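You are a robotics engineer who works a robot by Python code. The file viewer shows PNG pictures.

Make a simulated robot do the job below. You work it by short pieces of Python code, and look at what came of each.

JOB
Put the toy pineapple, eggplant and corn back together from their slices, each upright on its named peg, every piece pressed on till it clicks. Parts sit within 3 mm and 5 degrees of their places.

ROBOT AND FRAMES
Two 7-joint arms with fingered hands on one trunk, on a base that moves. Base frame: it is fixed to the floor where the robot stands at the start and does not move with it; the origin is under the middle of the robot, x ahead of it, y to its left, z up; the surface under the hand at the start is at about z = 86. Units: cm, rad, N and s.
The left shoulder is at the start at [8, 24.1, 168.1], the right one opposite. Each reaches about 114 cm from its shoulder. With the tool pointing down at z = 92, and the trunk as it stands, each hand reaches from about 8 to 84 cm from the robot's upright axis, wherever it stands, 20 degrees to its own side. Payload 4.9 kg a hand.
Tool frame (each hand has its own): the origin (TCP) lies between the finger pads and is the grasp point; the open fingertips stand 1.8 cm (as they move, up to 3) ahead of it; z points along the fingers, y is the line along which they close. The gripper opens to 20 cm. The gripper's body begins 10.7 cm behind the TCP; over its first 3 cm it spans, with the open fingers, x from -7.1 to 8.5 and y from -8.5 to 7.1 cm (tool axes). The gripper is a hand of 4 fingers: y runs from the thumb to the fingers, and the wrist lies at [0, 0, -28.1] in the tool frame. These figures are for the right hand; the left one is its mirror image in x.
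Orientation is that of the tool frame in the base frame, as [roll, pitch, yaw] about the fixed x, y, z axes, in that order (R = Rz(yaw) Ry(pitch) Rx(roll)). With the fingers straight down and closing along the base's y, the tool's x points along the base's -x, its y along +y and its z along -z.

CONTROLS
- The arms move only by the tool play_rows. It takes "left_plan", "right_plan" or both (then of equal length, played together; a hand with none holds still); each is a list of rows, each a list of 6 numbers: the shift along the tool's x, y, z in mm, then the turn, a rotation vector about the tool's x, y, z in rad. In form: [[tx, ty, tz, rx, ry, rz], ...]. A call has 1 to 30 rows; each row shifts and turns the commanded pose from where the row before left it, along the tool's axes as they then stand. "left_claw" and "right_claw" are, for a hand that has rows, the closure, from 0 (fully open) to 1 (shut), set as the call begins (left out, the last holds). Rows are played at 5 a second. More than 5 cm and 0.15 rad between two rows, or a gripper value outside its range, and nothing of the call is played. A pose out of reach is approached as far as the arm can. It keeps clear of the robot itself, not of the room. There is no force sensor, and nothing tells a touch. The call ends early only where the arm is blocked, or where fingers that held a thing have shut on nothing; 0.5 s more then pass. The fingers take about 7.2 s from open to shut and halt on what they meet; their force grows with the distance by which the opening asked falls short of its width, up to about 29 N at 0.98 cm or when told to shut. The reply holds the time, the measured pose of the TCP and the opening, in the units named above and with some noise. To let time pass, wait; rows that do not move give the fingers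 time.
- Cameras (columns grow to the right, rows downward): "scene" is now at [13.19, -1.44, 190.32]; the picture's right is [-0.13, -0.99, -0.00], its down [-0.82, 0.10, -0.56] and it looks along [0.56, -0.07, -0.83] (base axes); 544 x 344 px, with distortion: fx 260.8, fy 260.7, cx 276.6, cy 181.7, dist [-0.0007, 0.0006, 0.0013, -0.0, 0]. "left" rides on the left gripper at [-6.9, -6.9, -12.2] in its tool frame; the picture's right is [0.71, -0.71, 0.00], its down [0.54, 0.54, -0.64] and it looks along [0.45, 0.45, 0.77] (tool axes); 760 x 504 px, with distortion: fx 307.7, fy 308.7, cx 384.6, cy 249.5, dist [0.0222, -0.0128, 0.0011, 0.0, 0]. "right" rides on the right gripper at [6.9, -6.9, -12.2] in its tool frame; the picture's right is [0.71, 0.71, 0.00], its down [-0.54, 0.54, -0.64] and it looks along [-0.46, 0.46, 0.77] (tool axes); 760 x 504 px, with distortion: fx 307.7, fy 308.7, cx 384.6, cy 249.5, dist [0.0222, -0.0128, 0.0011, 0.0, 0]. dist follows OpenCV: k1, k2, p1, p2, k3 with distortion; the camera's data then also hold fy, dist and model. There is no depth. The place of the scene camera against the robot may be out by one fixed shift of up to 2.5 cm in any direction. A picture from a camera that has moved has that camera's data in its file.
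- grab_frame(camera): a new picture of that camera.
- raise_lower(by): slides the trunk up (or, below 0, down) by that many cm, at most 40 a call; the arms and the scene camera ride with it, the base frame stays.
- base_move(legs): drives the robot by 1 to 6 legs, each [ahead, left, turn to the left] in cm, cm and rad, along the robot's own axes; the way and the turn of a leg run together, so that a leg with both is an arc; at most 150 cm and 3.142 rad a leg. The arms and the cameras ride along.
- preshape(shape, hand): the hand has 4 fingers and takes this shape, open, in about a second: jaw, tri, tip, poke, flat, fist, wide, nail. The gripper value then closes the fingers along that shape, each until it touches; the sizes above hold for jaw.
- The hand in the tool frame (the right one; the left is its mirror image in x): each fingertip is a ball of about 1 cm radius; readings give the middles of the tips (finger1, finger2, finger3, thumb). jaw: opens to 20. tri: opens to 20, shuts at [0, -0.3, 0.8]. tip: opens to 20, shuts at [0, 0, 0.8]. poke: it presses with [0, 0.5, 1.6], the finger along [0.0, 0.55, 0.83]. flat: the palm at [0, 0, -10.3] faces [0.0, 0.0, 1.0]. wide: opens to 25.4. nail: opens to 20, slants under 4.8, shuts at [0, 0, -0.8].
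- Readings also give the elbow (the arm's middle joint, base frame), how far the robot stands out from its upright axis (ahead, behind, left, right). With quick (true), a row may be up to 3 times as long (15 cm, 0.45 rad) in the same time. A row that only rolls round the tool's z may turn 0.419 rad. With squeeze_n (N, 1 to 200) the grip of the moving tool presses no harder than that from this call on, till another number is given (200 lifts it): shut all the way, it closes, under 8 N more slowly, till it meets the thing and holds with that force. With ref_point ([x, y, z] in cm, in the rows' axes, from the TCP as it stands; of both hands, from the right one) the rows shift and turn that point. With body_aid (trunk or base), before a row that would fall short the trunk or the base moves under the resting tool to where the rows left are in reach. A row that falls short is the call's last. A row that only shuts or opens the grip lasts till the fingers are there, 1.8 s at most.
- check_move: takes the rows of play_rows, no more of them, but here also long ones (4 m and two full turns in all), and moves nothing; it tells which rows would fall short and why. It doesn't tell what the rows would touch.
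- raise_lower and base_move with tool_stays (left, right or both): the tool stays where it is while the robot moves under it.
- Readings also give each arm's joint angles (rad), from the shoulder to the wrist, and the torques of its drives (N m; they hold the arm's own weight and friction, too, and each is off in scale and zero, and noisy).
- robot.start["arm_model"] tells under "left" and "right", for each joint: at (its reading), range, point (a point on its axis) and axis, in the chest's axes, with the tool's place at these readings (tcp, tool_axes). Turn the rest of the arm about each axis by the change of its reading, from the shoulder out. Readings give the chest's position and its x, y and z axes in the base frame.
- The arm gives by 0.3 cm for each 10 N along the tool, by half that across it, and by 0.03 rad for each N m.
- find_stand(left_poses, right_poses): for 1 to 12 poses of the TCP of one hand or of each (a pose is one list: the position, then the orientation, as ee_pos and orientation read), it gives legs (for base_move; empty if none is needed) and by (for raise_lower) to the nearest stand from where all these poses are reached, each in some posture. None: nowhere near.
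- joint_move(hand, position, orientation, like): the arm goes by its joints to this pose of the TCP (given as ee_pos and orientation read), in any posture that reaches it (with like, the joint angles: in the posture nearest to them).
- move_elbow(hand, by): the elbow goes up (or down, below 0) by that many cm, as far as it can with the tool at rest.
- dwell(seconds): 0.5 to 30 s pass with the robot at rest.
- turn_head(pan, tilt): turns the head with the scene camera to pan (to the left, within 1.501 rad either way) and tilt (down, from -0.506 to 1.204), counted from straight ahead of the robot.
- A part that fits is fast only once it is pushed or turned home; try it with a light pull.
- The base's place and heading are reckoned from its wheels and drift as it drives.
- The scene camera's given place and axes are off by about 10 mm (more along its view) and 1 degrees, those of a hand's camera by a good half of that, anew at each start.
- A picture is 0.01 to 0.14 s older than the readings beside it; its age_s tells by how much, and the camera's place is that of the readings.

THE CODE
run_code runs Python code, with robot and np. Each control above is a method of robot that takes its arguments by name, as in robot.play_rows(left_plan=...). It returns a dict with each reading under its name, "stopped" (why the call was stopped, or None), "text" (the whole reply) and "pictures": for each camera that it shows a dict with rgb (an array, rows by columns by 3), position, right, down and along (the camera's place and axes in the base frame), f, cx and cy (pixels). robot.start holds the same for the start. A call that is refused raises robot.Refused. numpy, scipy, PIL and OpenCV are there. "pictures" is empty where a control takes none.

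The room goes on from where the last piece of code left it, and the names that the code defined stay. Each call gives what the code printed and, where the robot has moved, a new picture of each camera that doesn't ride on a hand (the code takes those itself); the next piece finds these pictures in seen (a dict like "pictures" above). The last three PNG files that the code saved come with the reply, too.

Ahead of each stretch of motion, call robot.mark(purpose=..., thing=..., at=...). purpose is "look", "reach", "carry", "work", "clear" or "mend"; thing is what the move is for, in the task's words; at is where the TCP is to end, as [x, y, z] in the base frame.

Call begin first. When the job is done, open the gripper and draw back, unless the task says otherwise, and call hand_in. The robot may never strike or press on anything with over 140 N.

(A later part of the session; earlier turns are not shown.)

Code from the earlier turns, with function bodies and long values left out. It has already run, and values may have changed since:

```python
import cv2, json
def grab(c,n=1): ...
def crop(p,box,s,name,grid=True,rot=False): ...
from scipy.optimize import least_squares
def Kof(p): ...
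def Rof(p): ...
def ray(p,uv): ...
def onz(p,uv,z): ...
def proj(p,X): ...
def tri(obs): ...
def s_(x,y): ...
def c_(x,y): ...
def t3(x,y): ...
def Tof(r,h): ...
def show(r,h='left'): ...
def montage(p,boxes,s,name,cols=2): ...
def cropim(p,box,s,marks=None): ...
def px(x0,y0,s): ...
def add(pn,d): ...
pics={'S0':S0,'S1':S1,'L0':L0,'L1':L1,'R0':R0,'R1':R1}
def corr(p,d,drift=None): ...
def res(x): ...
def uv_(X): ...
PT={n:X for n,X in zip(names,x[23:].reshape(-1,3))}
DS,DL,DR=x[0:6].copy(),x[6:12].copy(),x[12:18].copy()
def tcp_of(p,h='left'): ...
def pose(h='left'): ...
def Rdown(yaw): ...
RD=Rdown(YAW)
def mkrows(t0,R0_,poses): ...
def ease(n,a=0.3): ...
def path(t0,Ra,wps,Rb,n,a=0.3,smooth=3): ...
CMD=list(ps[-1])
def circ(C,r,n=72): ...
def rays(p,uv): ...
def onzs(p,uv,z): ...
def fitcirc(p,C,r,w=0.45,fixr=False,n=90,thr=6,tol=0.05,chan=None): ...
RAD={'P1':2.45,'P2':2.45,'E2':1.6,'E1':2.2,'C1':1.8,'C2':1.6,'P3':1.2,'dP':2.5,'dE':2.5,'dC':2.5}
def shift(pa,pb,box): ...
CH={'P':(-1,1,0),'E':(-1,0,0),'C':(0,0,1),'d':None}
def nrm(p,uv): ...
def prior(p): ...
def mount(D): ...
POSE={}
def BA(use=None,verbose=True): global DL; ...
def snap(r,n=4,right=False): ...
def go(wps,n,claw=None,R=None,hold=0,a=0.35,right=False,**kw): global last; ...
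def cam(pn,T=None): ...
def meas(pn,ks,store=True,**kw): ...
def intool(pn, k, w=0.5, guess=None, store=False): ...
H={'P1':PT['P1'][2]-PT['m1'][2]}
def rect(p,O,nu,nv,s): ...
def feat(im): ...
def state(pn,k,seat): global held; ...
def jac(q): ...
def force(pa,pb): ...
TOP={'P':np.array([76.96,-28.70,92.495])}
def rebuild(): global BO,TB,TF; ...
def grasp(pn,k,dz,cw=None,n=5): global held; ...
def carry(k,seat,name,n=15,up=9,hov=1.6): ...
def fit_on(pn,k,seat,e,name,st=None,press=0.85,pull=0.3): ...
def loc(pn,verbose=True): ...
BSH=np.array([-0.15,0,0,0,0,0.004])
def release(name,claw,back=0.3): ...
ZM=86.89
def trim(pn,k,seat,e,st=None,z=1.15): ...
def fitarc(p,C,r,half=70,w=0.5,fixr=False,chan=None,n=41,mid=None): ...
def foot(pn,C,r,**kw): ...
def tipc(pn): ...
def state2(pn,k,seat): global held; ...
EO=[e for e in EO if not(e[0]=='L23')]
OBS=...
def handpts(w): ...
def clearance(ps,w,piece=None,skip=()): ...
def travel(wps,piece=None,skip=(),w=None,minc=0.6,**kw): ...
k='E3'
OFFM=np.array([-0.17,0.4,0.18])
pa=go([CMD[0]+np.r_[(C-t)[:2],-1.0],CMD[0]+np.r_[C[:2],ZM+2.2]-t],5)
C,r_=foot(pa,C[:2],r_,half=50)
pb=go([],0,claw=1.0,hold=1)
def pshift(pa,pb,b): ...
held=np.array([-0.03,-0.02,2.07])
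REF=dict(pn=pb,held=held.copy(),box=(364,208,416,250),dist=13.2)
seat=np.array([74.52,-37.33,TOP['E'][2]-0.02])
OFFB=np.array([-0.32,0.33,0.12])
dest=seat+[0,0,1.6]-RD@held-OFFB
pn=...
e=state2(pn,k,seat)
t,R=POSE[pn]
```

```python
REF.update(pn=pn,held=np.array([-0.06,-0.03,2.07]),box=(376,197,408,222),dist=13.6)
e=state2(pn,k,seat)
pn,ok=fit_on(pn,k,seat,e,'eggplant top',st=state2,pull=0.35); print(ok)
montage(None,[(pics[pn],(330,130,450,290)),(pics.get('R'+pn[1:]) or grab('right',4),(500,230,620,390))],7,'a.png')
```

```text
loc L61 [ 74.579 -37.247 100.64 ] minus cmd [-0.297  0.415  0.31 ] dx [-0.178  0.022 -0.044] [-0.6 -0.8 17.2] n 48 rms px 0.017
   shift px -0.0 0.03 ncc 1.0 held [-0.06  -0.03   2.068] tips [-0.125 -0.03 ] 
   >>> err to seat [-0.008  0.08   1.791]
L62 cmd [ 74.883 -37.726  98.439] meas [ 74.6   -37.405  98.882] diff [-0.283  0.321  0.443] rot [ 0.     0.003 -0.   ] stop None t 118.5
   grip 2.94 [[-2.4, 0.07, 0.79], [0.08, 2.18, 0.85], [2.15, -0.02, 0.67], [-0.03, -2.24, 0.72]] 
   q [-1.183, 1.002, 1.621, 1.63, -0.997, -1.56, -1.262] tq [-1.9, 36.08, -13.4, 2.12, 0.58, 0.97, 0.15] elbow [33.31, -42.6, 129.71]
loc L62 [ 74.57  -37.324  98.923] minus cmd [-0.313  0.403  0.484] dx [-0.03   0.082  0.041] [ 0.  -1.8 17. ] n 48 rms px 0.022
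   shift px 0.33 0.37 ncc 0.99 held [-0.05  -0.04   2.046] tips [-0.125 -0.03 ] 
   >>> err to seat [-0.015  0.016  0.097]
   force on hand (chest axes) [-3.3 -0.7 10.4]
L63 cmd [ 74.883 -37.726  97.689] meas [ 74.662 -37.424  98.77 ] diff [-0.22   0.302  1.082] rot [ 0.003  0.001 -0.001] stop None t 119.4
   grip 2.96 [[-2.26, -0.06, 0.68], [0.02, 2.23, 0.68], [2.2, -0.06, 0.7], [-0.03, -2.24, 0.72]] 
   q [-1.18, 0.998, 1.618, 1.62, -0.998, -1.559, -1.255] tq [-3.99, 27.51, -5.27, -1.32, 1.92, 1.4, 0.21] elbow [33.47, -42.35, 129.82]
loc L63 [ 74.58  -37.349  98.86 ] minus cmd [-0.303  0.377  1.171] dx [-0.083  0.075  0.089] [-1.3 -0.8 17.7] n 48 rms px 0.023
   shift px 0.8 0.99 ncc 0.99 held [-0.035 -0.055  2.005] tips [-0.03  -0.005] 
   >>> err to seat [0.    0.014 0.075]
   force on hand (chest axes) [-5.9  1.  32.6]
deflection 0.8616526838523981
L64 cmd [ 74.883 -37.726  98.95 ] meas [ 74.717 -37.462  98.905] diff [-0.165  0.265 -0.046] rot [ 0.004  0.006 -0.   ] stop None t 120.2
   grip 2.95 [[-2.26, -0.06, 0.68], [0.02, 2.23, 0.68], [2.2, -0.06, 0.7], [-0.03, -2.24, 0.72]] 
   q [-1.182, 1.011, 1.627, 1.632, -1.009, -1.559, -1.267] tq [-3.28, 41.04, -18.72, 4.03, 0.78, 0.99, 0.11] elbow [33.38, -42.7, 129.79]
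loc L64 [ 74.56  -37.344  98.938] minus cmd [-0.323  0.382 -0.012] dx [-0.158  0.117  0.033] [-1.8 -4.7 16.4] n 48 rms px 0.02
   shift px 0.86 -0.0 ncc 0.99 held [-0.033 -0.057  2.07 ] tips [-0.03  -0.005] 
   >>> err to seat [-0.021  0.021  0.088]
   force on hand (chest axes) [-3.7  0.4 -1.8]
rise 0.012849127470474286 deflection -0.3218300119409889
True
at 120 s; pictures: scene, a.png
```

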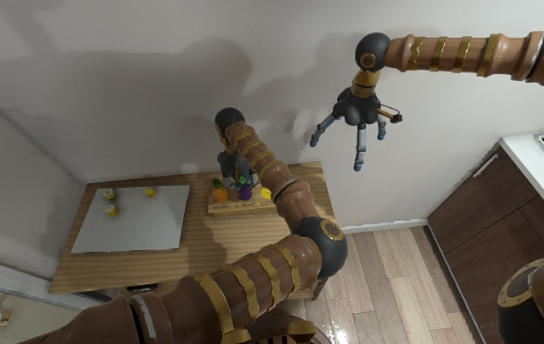

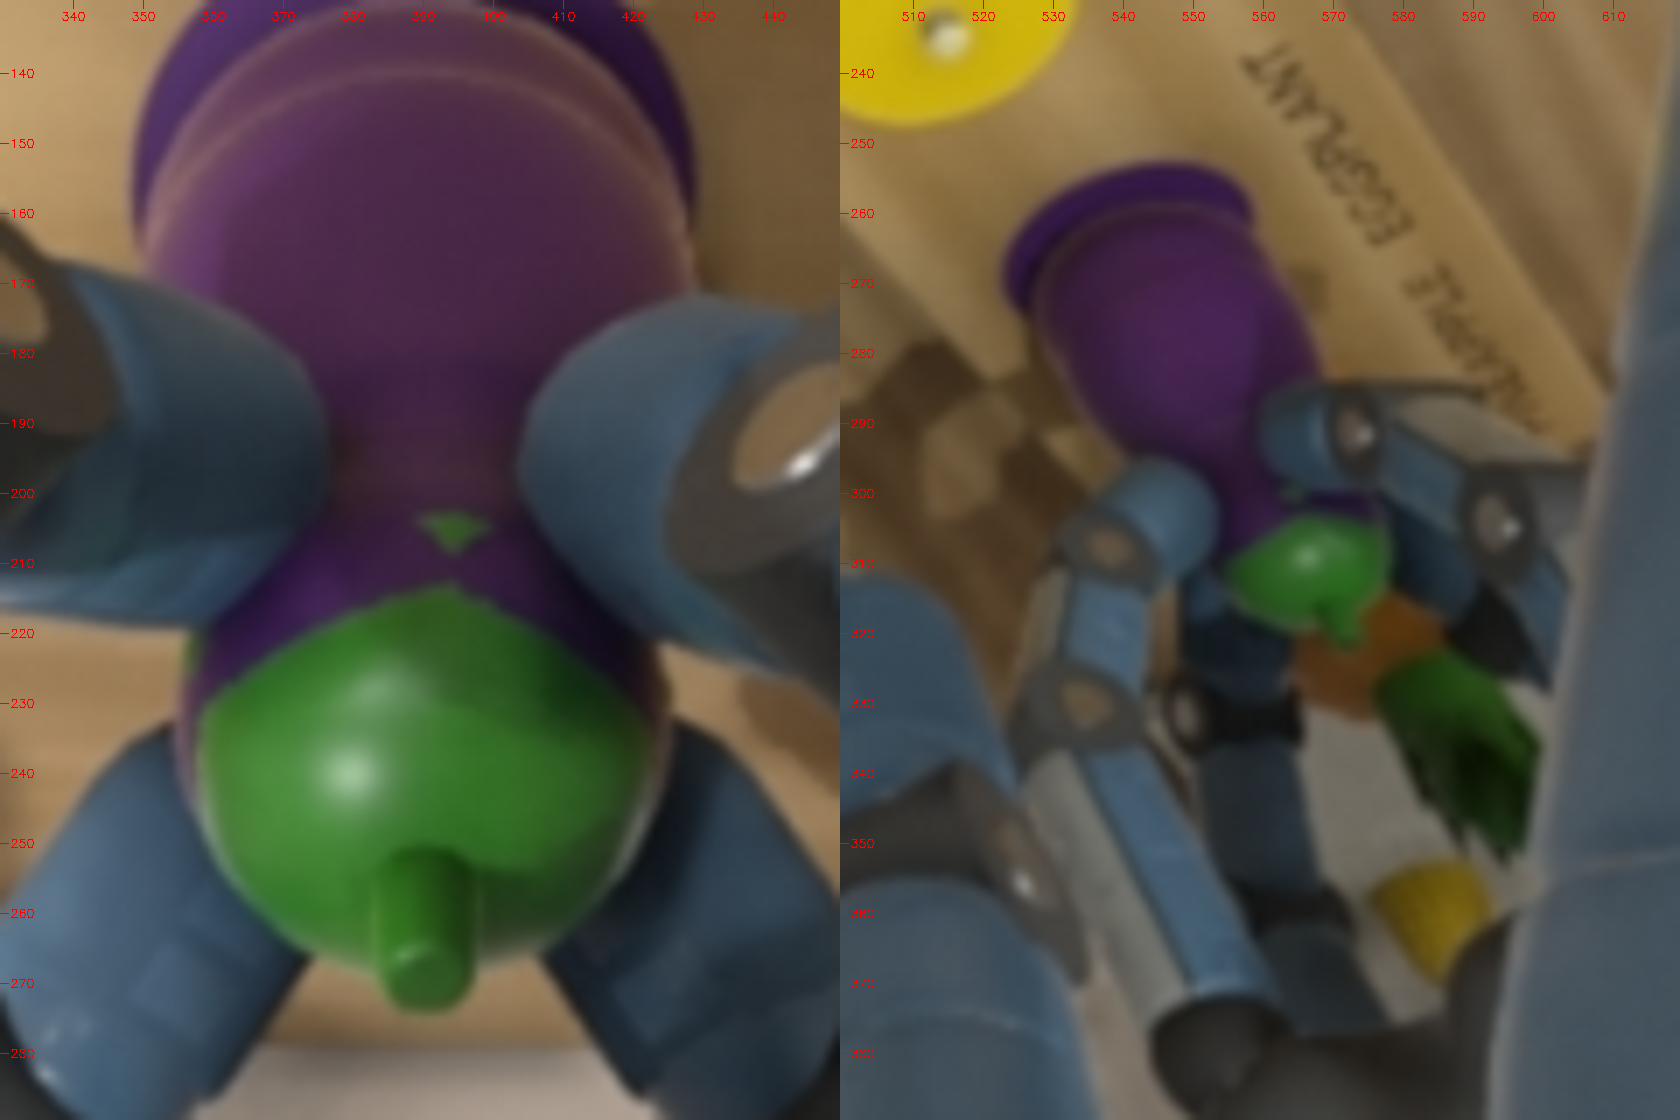

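```python
pn=release('eggplant top',0.74,back=0.3); pe=pn
OBS['egg']=((74.7,-37.4),2.5,96.8); OBS['egg2']=((74.7,-37.4),1.7,101.3)
k='C1'
robot.mark(purpose='reach',thing='bottom corn slice',at=[95.7,12.4,89.9])
OFFM=np.array([-0.15,0.38,0.2]); dest=np.r_[PT[k][:2],95.0]-OFFM
pn=travel([np.r_[CMD[0][:2],106],np.r_[CMD[0][:2]+[6,13],106],np.r_[dest[:2],102],dest],skip=('egg','egg2'),w=5.2,right=True)
c,cw=intool(pn,k); meas(pn,[k,'C2']); foot(pn,PT['C3'][:2],1.75,half=60)
cropim(pics[pn],(0,0,760,504),2).save('b.png'); cropim(pics['R'+pn[1:]],(460,190,660,390),5).save('a.png')
```

```text
L65 cmd [ 74.883 -37.726  98.65 ] meas [ 74.834 -37.487  98.795] diff [-0.049  0.239  0.145] rot [0.002 0.001 0.   ] stop None t 121.3
   grip 5.4 [[-3.47, -0.03, 0.76], [-0.04, 3.47, 0.66], [3.44, 0.0, 0.68], [-0.04, -3.61, 0.67]] 
   q [-1.185, 1.007, 1.627, 1.632, -1.004, -1.553, -1.265] tq [-3.5, 39.43, -17.05, 3.77, 0.18, -0.26, 0.11] elbow [33.48, -42.56, 130.26]
22 {'pine': 3.0, 'crown': 2.0, 'C1': 2.5, 'C2': 3.8, 'C3': 10.3} every row is in reach

L66 cmd [95.874 12.04  94.8  ] meas [95.799 12.563 94.987] diff [-0.076  0.522  0.187] rot [-0.    -0.001  0.001] stop None t 126.3
   grip 5.22 [[-3.57, -0.04, 0.72], [-0.02, 3.64, 0.76], [3.52, 0.0, 0.84], [0.0, -3.66, 0.87]] 
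   q [-0.003, 1.028, 1.381, 0.99, -1.014, -1.421, -1.772] tq [-3.34, 52.65, -13.8, 2.97, 0.1, -0.03, 0.22] elbow [62.7, -11.49, 131.73]
L66 C1 tool [-0.284 -0.143  4.399] world [95.484 12.543 90.588] n 90 sd 0.011 | free [-0.265 -0.122  4.457] tilt deg [0.7 0.3]
L66 C1 [95.754 12.472 90.073] d [0.029 0.052 0.   ] 1.86 90 0.011
L66 C2 [87.9   11.982 90.101] d [0.019 0.017 0.   ] 1.679 67 0.003
L66 foot [90.925 -2.426 86.89 ] r 1.671 sd 0.016 tool [-11.74   10.517   8.096]
at 126 s; pictures: scene, b.png, a.png
```

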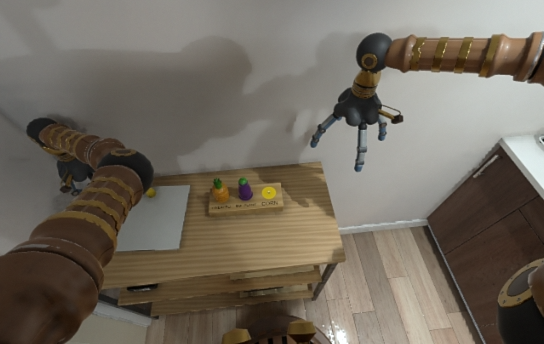

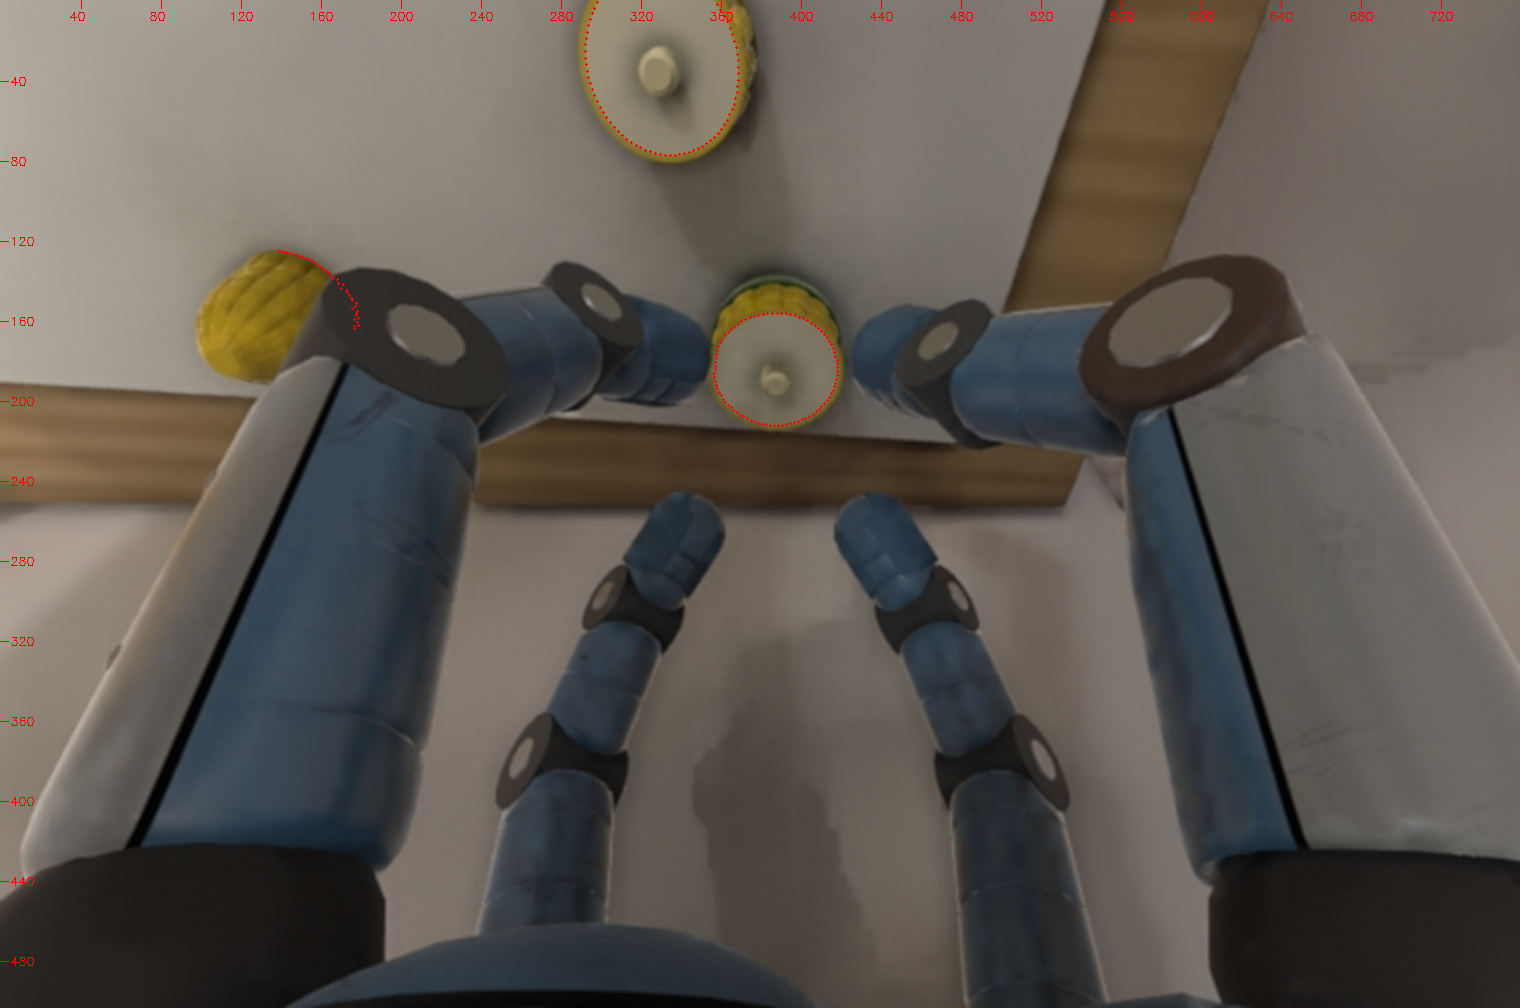

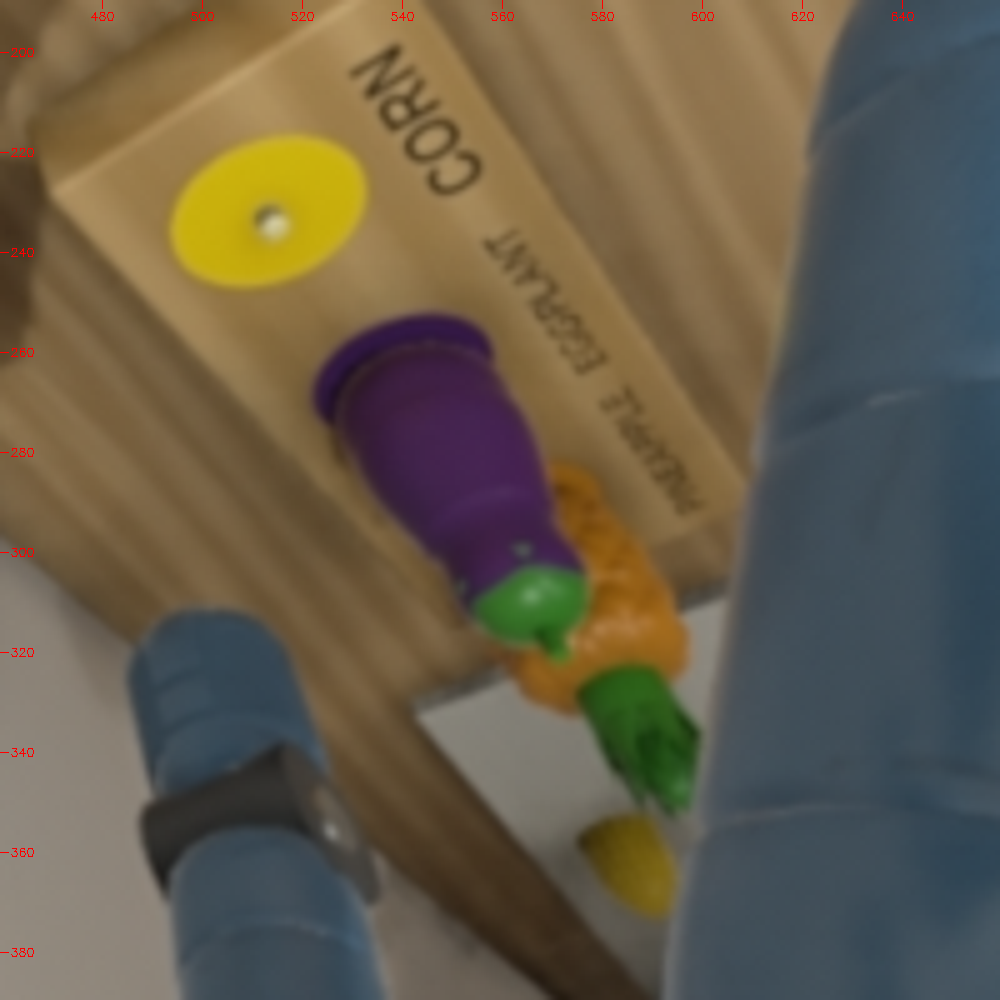

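```python
RAD['C1']=1.865
pn=grasp(pn,'C1',-0.2,cw=np.array([95.745,12.46,90.07])); print(tipc(pn))
EO=[e for e in EO if not(e[1] in('C1','C2') and e[0] in('L2','L22'))]
BA(verbose=False); rebuild(); print(DL,{k_:(PT[k_],round(RAD[k_],3)) for k_ in ['C1','C2','dP','dE','dC']})
held,_=intool(pn,'C1',guess=held)
```

```text
L67 cmd [95.821 11.938 89.686] meas [95.702 12.395 89.736] diff [-0.119  0.457  0.05 ] rot [0.001 0.001 0.   ] stop None t 128.3
   grip 5.22 [[-3.57, -0.04, 0.72], [-0.02, 3.64, 0.76], [3.52, 0.0, 0.84], [0.0, -3.66, 0.87]] 
   q [0.051, 0.983, 1.363, 0.859, -0.99, -1.333, -1.714] tq [-3.68, 51.51, -11.68, 3.86, 0.17, -0.05, 0.08] elbow [61.82, -9.13, 129.89]
L67 C1 tool [ 0.062  0.009 -0.335] world [95.76  12.417 90.071] n 90 sd 0.004 | free [ 0.054  0.001 -0.35 ] tilt deg [-0.2 -0. ]
L68 cmd [95.821 11.938 89.686] meas [95.689 12.394 89.744] diff [-0.131  0.457  0.058] rot [0.001 0.001 0.   ] stop None t 130.0
   grip 3.54 [[-2.65, 0.05, 0.7], [0.09, 2.7, 0.8], [2.67, -0.01, 0.68], [-0.02, -2.63, 0.65]] 
   q [0.051, 0.983, 1.363, 0.859, -0.99, -1.333, -1.714] tq [-2.78, 52.22, -11.23, 3.12, 0.23, 0.07, 0.1] elbow [61.82, -9.13, 129.89]
L68 C1 tool [ 0.229  0.208 -0.384] world [95.992 12.329 90.129] n 90 sd 0.013 | free [ 0.178  0.154 -0.481] tilt deg [-1.2 -0.4]
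[0.01  0.035]
[-0.115  0.259  0.881 -0.002 -0.009  0.001] {'C1': (array([95.698, 12.458, 90.151]), np.float64(1.852)), 'C2': (array([87.882, 11.965, 90.146]), np.float64(1.674)), 'dP': (array([ 76.88 , -28.678,  90.228]), np.float64(2.793)), 'dE': (array([ 74.513, -37.341,  90.227]), np.float64(2.789)), 'dC': (array([ 72.149, -45.999,  90.226]), np.float64(2.794))}
L68 C1 tool [ 0.179  0.161 -0.466] world [95.926 12.344 90.21 ] n 90 sd 0.013 | free [ 0.129  0.109 -0.561] tilt deg [-1.2 -0.4]
at 130 s; pictures: scene, a.png
```

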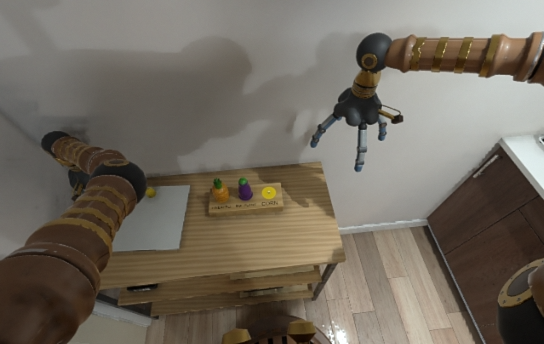

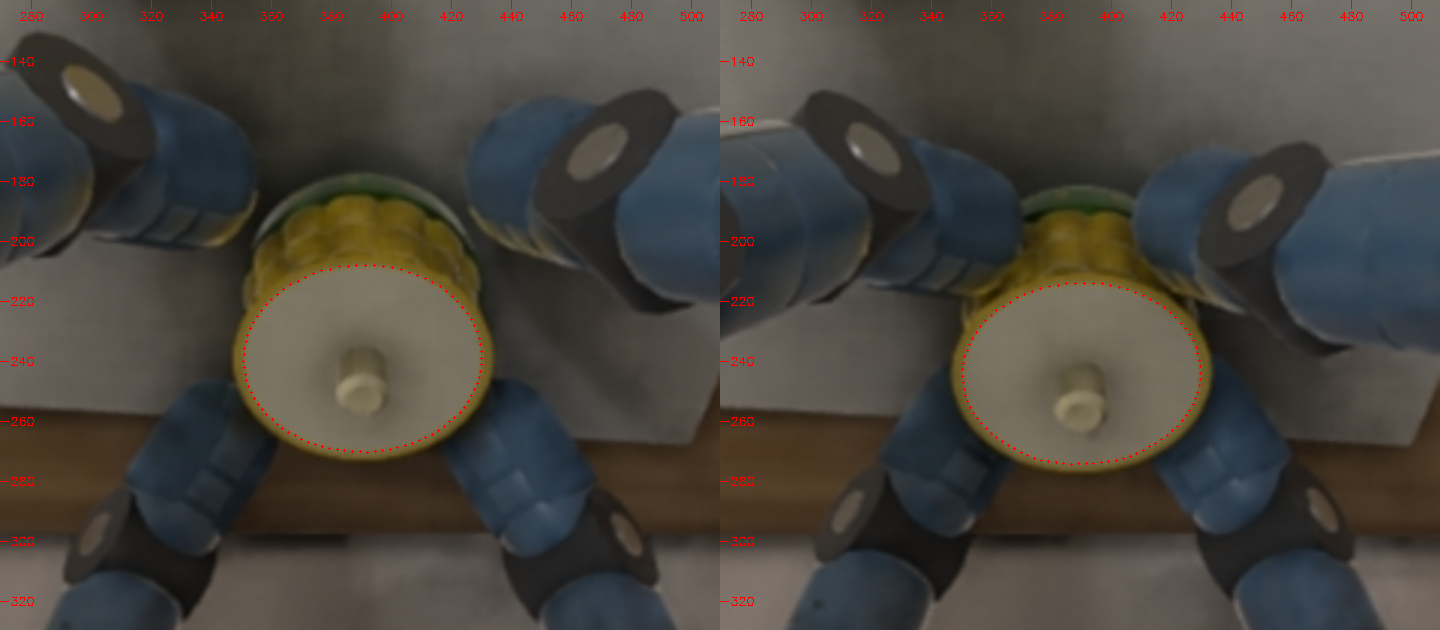

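```python
def state3(pn,k,seat):
    global held
    t,R=loc(pn); p=cam(pn)
    C,r_,uv,sd=fitcirc(p,t+R@held,RAD[k],w=0.4,chan=CH[k[0]],tol=0.08); pics[pn].setdefault('marks',[]).append((uv,(255,0,0)))
    d=rays(p,uv)@R; o=(p['position']-t)@R
    def f(z):
        n=np.array([z[3],z[4],1.]); X=o+d*(((z[:3]-o)@n)/(d@n))[:,None]; return np.linalg.norm(X-z[:3],axis=1)-RAD[k]
    z=least_squares(f,np.r_[held,0,0]).x; held=z[:3]; hb=held+H[k]*np.array([z[3]+0.003,z[4],0]); e=t+R@hb-seat
    print('   top',held,'tilt',np.degrees(z[3:]).round(1),'hole',hb[:2],'tips',tipc(pn),'n',len(uv),'\n   >>> err to seat',e); return e
del OBS['C1']
held=np.array([0.07,0.08,-0.55]); H[k]=PT[k][2]-ZM; seat=PT['dC']+[0.01,0,H[k]]
OFFB=np.array([-0.46,0.38,0.2]); BSH[:2]=[-0.3,0.08]
dest=seat+[0,0,1.6]-RD@held-OFFB
robot.mark(purpose='carry',thing='bottom corn slice to the corn peg',at=[72.4,-46.1,93.0])
pn=travel([np.r_[CMD[0][:2],100],np.r_[dest[:2]+[11,24],106.5],np.r_[dest[:2]+[4,9],106.5],np.r_[dest[:2],105],dest],piece=(2.05,2.7),right=True)
e=state3(pn,k,seat); meas(pn,['dC'],store=False,fixr=True)
cropim(pics[pn],(0,0,760,504),2).save('a.png'); cropim(pics['R'+pn[1:]],(440,170,640,370),5).save('b.png')
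```

```text
27 {'pine': 6.4, 'crown': 1.9, 'C2': 1.3, 'C3': 8.2, 'egg': 2.5, 'egg2': 1.8} every row is in reach

L69 cmd [ 72.518 -46.345  94.338] meas [ 72.384 -45.977  94.632] diff [-0.134  0.367  0.294] rot [ 0.001  0.001 -0.   ] stop None t 136.5
   grip 3.54 [[-2.63, -0.05, 0.76], [0.03, 2.65, 0.74], [2.67, 0.03, 0.69], [-0.07, -2.53, 0.63]] 
   q [-1.243, 0.988, 1.62, 1.464, -0.993, -1.47, -1.061] tq [-3.41, 42.27, -16.05, 4.44, 0.2, -0.03, 0.17] elbow [31.21, -43.05, 129.26]
loc L69 [ 72.444 -45.836  94.651] minus cmd [-0.074  0.509  0.314] dx [0.06  0.141 0.019] [-0.  -0.8 17.1] n 37 rms px 0.026
   top [ 0.065  0.113 -0.561] tilt [ 0.1 -0.1] hole [0.08 0.11] tips [0.02 0.06] n 90 
   >>> err to seat [0.41  0.11  1.724]
L69 dC [ 72.102 -46.006  90.226] d [-0.047 -0.007  0.   ] 2.794 51 0.03
at 137 s; pictures: scene, a.png, b.png
```

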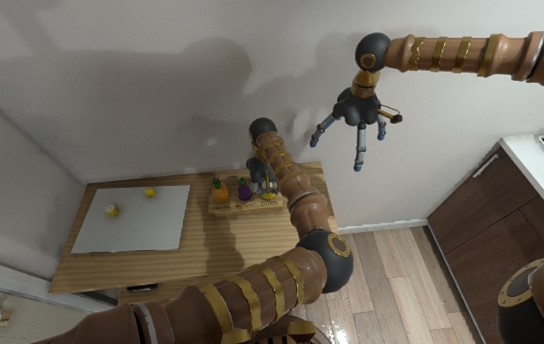

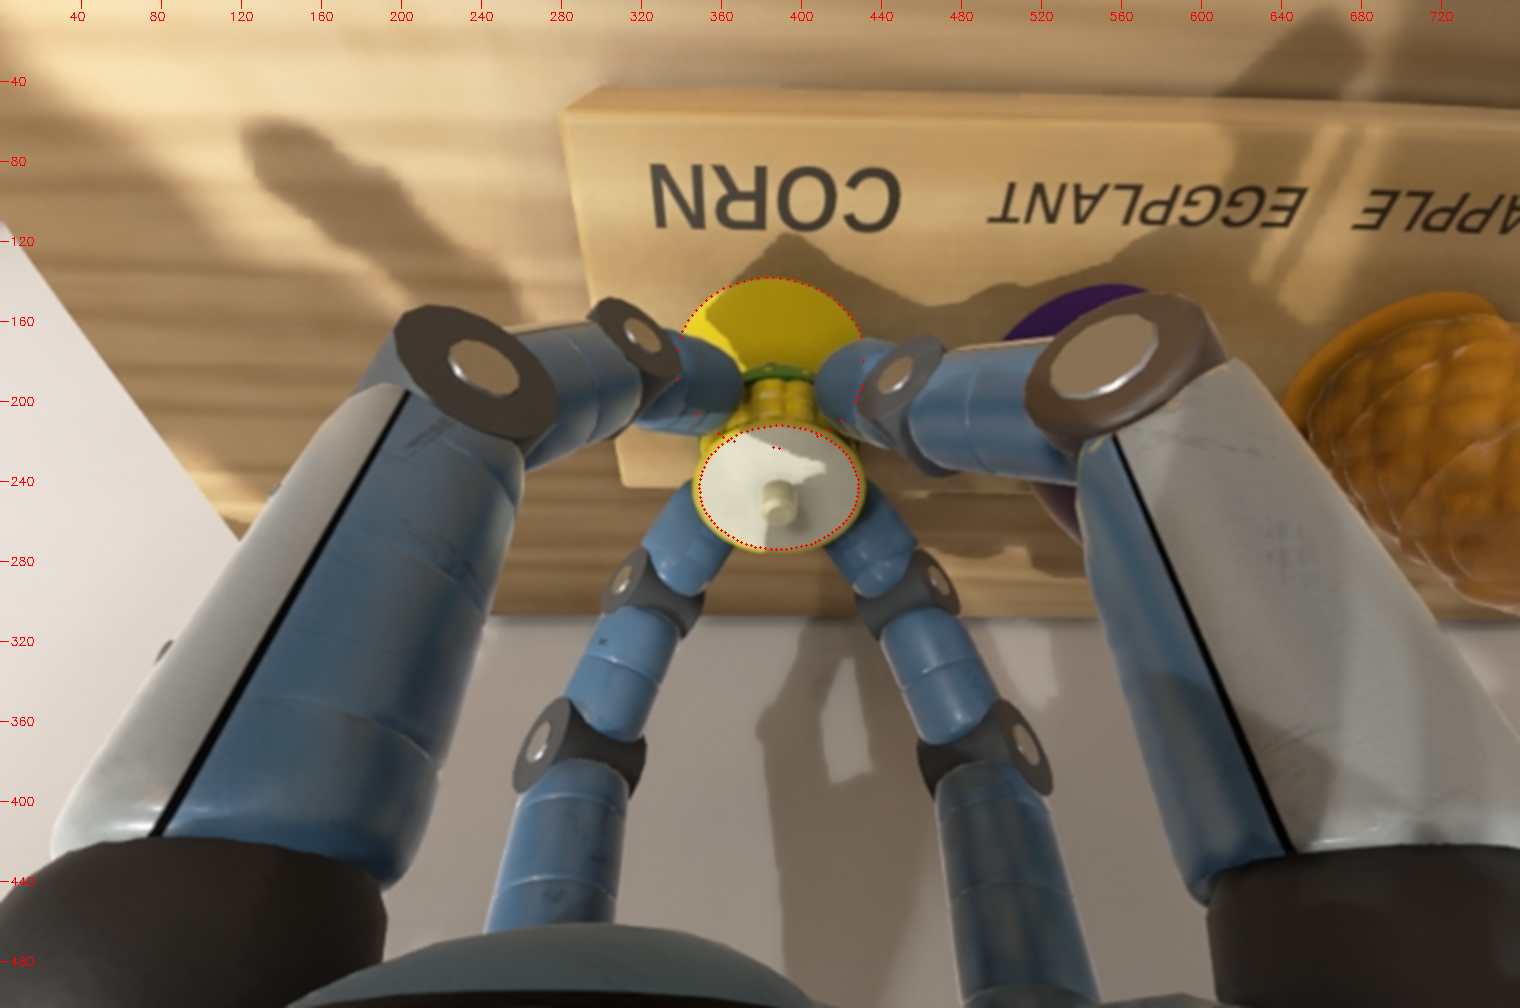

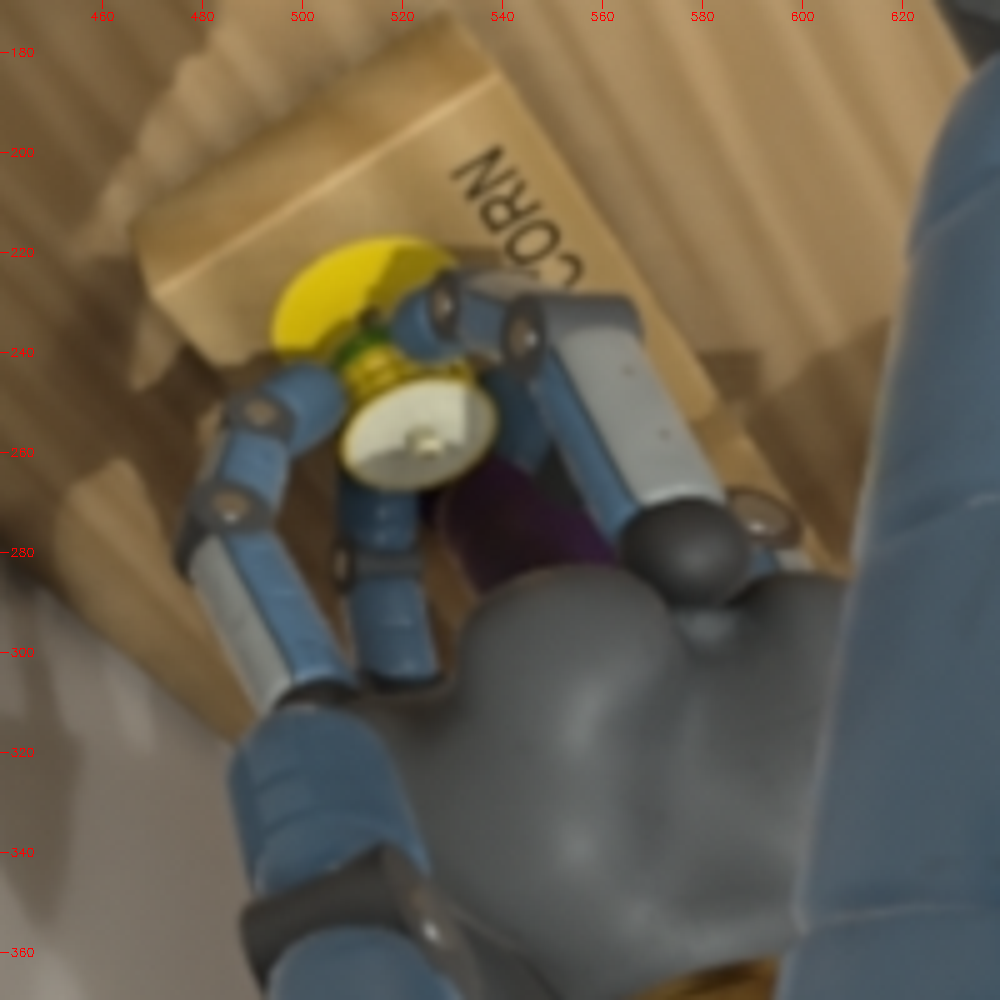

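```python
print(fitarc(cam(pn),PT['dC'],RAD['dC'],half=65,w=0.3)[:2],PT['dC'])
pn,e=trim(pn,k,seat,e*[0.95,0.95,1],st=state3)
if np.hypot(*e[:2])<0.16:
    pn,ok=fit_on(pn,k,seat,e,'bottom corn slice',st=state3,pull=0.3); print(ok)
montage(None,[(pics[pn],(310,120,470,300)),(pics.get('R'+pn[1:]) or grab('right',4),(450,180,610,360))],5,'a.png')
```

```text
(array([ 72.131, -46.004,  90.226]), np.float64(2.7913099384001154)) [ 72.149 -45.999  90.226]
L70 cmd [ 72.129 -46.449  93.763] meas [ 72.021 -46.242  94.083] diff [-0.108  0.207  0.319] rot [ 0.001 -0.     0.   ] stop None t 137.3
   grip 3.54 [[-2.63, -0.05, 0.76], [-0.06, 2.56, 0.77], [2.67, 0.03, 0.69], [-0.07, -2.53, 0.63]] 
   q [-1.25, 0.981, 1.625, 1.457, -0.986, -1.461, -1.052] tq [-2.55, 41.62, -16.34, 4.03, 0.2, -0.02, 0.15] elbow [30.89, -42.5, 128.99]
loc L70 [ 72.069 -46.043  94.037] minus cmd [-0.061  0.405  0.274] dx [ 0.047  0.198 -0.045] [-0.6  0.1 16.3] n 35 rms px 0.037
   top [ 0.046  0.09  -0.568] tilt [ 0.1 -0. ] hole [0.061 0.089] tips [0.02  0.015] n 90 
   >>> err to seat [ 0.008 -0.09   1.117]
L71 cmd [ 72.123 -46.377  92.546] meas [ 72.062 -45.99   92.805] diff [-0.061  0.387  0.259] rot [0.001 0.    0.   ] stop None t 138.4
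   grip 3.54 [[-2.63, -0.05, 0.76], [-0.06, 2.56, 0.77], [2.67, 0.03, 0.69], [-0.07, -2.53, 0.63]] 
   q [-1.246, 0.977, 1.641, 1.438, -0.984, -1.436, -1.051] tq [-1.88, 39.21, -14.31, 3.15, 0.11, -0.05, 0.11] elbow [30.79, -42.17, 128.84]
loc L71 [ 72.085 -45.941  92.904] minus cmd [-0.038  0.436  0.358] dx [0.024 0.049 0.099] [-0.5 -0.  16.7] n 33 rms px 0.03
   top [ 0.053  0.09  -0.576] tilt [-0.1  0.1] hole [0.056 0.093] tips [0.02  0.015] n 90 
   >>> err to seat [ 0.022  0.006 -0.008]
   force on hand (chest axes) [ 0.1 -0.5  5.1]
L72 cmd [ 72.123 -46.377  91.796] meas [ 72.038 -46.042  92.752] diff [-0.085  0.335  0.956] rot [-0.    -0.001  0.001] stop None t 139.3
   grip 3.56 [[-2.63, -0.05, 0.76], [0.0, 2.58, 0.8], [2.67, 0.03, 0.69], [-0.07, -2.53, 0.63]] 
   q [-1.243, 0.974, 1.639, 1.431, -0.981, -1.433, -1.047] tq [-3.17, 28.92, -5.67, 0.05, 0.68, 0.24, 0.17] elbow [30.96, -42.05, 128.61]
loc L72 [ 72.07  -45.951  92.809] minus cmd [-0.053  0.425  1.013] dx [0.031 0.09  0.057] [ 0.2  0.9 15.8] n 33 rms px 0.045
   top [ 0.053  0.095 -0.624] tilt [-0.2 -0.1] hole [0.053 0.089] tips [0.02  0.025] n 90 
   >>> err to seat [ 0.002 -0.001 -0.054]
   force on hand (chest axes) [-1.1 -0.3 27.6]
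deflection 0.739108233457813
L73 cmd [ 72.123 -46.377  92.885] meas [ 72.058 -46.019  92.837] diff [-0.065  0.358 -0.048] rot [ 0.002  0.    -0.   ] stop None t 140.1
   grip 3.52 [[-2.58, -0.01, 0.71], [0.04, 2.6, 0.64], [2.67, 0.03, 0.69], [-0.07, -2.53, 0.63]] 
   q [-1.25, 0.974, 1.637, 1.443, -0.981, -1.442, -1.049] tq [-5.3, 44.92, -17.06, 4.58, 0.54, -0.58, 0.24] elbow [30.77, -42.57, 128.6]
loc L73 [ 72.024 -45.969  92.878] minus cmd [-0.099  0.407 -0.008] dx [-0.034  0.05   0.04 ] [-0.4 -0.2 15.9] n 33 rms px 0.044
   top [ 0.1    0.099 -0.57 ] tilt [-0.1  0. ] hole [0.104 0.101] tips [0.045 0.035] n 90 
   >>> err to seat [ 0.006 -0.004 -0.04 ]
   force on hand (chest axes) [ 2.1  1.8 -4.6]
rise 0.01420644821030237 deflection -0.28153711962725936
True
at 140 s; pictures: scene, a.png
```

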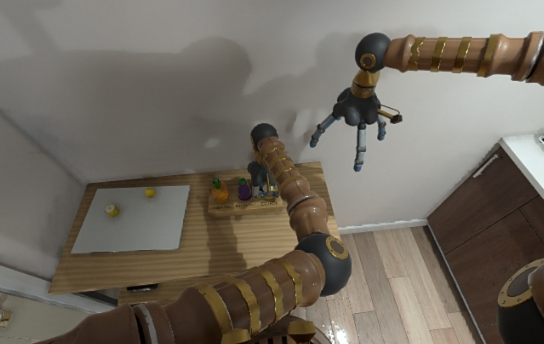

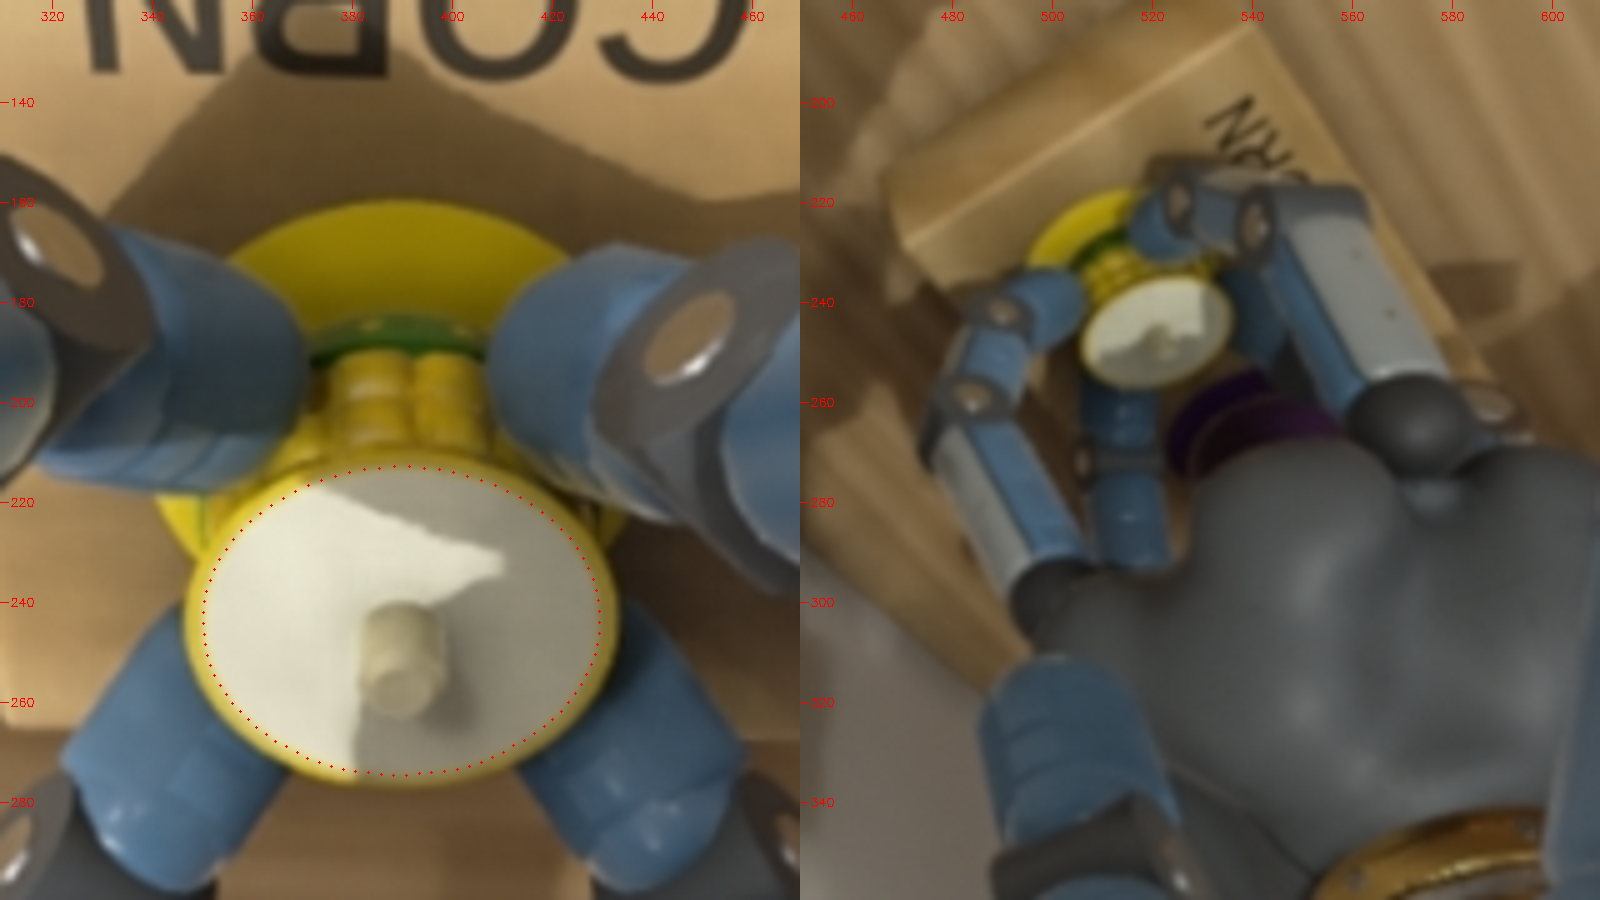

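```python
pn=release('bottom corn slice',0.74,back=0.28)
e=state3(pn,k,seat); TOP['C']=seat+e; OBS['corn']=((72.15,-46.1),2.05,TOP['C'][2])
k='C2'
robot.mark(purpose='reach',thing='middle corn slice',at=[87.9,12.0,89.3])
OFFM=np.array([-0.1,0.45,0.18]); dest=np.r_[PT[k][:2],94.8]-OFFM
pn=travel([np.r_[CMD[0][:2],104.5],np.r_[CMD[0][:2]+[2.5,9],105.7],np.r_[CMD[0][:2]+[6.5,24],105.7],np.r_[dest[:2],101],dest],skip=('corn',),w=5.2)
c,cw=intool(pn,k); m_=meas(pn,[k])
cropim(pics[pn],(0,0,760,504),2).save('b.png')
assert np.hypot(*c[:2])<0.8
pn=grasp(pn,k,-0.8,cw=m_[k]); print(tipc(pn))
BA(verbose=False); rebuild(); print(DL,{k_:(PT[k_],round(RAD[k_],3)) for k_ in ['C1','C2','dP','dE','dC']})
held,_=intool(pn,k,guess=held)
```

```text
L74 cmd [ 72.123 -46.377  92.605] meas [ 71.93  -45.906  92.763] diff [-0.193  0.47   0.158] rot [ 0.002 -0.     0.002] stop None t 141.2
   grip 5.16 [[-3.44, 0.08, 0.8], [0.06, 3.54, 0.78], [3.63, -0.05, 0.8], [0.05, -3.49, 0.78]] 
   q [-1.251, 0.97, 1.637, 1.442, -0.977, -1.442, -1.047] tq [-3.51, 41.52, -16.02, 4.32, 0.22, -0.05, 0.17] elbow [30.83, -42.33, 129.24]
loc L74 [ 71.952 -45.942  92.785] minus cmd [-0.171  0.435  0.18 ] dx [ 0.021 -0.036  0.022] [-0.3  0.1 17.5] n 32 rms px 0.042
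   top [ 0.143  0.151 -0.666] tilt [-0.1  0.1] hole [0.148 0.157] tips [0.095 0.025] n 90 
   >>> err to seat [ 0.    -0.002 -0.037]
25 {'pine': 6.3, 'crown': 1.9, 'C2': 2.9, 'C3': 8.3, 'egg': 2.2, 'egg2': 2.1} every row is in reach

L75 cmd [87.982 11.515 94.62 ] meas [87.81  11.786 94.69 ] diff [-0.172  0.271  0.07 ] rot [ 0.001 -0.     0.001] stop None t 147.2
   grip 5.34 [[-3.61, -0.04, 0.81], [-0.02, 3.65, 0.84], [3.63, -0.05, 0.8], [-0.02, -3.61, 0.79]] 
   q [-0.19, 0.922, 1.45, 1.337, -0.911, -1.522, -1.92] tq [-3.2, 43.59, -14.71, 3.87, 0.2, 0.07, 0.23] elbow [58.36, -17.47, 127.71]
L75 C2 tool [0.154 0.044 4.647] world [87.965 11.832 90.043] n 90 sd 0.006 | free [0.163 0.054 4.674] tilt deg [0.5 0.1]
L75 C2 [87.909 11.846 90.146] d [ 0.027 -0.119  0.   ] 1.663 90 0.006
L76 cmd [88.081 11.574 89.275] meas [88.076 11.882 89.433] diff [-0.004  0.307  0.157] rot [0.001 0.002 0.002] stop None t 148.5
   grip 5.34 [[-3.61, -0.04, 0.81], [-0.02, 3.65, 0.84], [3.63, -0.05, 0.8], [-0.02, -3.61, 0.79]] 
   q [-0.152, 0.887, 1.466, 1.218, -0.89, -1.428, -1.874] tq [-3.35, 43.8, -13.72, 4.29, 0.23, -0.02, 0.09] elbow [57.44, -15.91, 126.01]
L76 C2 tool [-0.05  -0.209 -0.63 ] world [87.929 12.037 90.063] n 90 sd 0.004 | free [-0.061 -0.219 -0.649] tilt deg [-0.1 -0. ]
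L77 cmd [88.081 11.574 89.275] meas [88.078 11.843 89.472] diff [-0.003  0.269  0.197] rot [0.001 0.001 0.001] stop None t 150.1
   grip 3.47 [[-2.55, 0.02, 0.84], [0.12, 2.32, 0.74], [2.49, -0.09, 0.65], [-0.01, -2.72, 0.76]] 
   q [-0.154, 0.887, 1.466, 1.22, -0.888, -1.428, -1.876] tq [-3.04, 43.08, -13.44, 4.94, 0.21, -0.09, 0.13] elbow [57.73, -15.59, 125.89]
L77 C2 tool [ 0.003 -0.072 -0.773] world [88.045 11.906 90.246] n 90 sd 0.008 | free [ 0.025 -0.055 -0.737] tilt deg [-0.   0.8]
[-0.03 -0.2 ]
[-0.114  0.257  0.878 -0.002 -0.009  0.001] {'C1': (array([95.686, 12.459, 90.172]), np.float64(1.849)), 'C2': (array([87.887, 11.963, 90.146]), np.float64(1.669)), 'dP': (array([ 76.88 , -28.679,  90.226]), np.float64(2.793)), 'dE': (array([ 74.512, -37.343,  90.225]), np.float64(2.79)), 'dC': (array([ 72.147, -46.002,  90.224]), np.float64(2.795))}
L77 C2 tool [-0.018 -0.093 -0.808] world [88.017 11.913 90.281] n 90 sd 0.008 | free [ 0.004 -0.075 -0.772] tilt deg [0.  0.8]
at 150 s; pictures: scene, b.png, a.png
```

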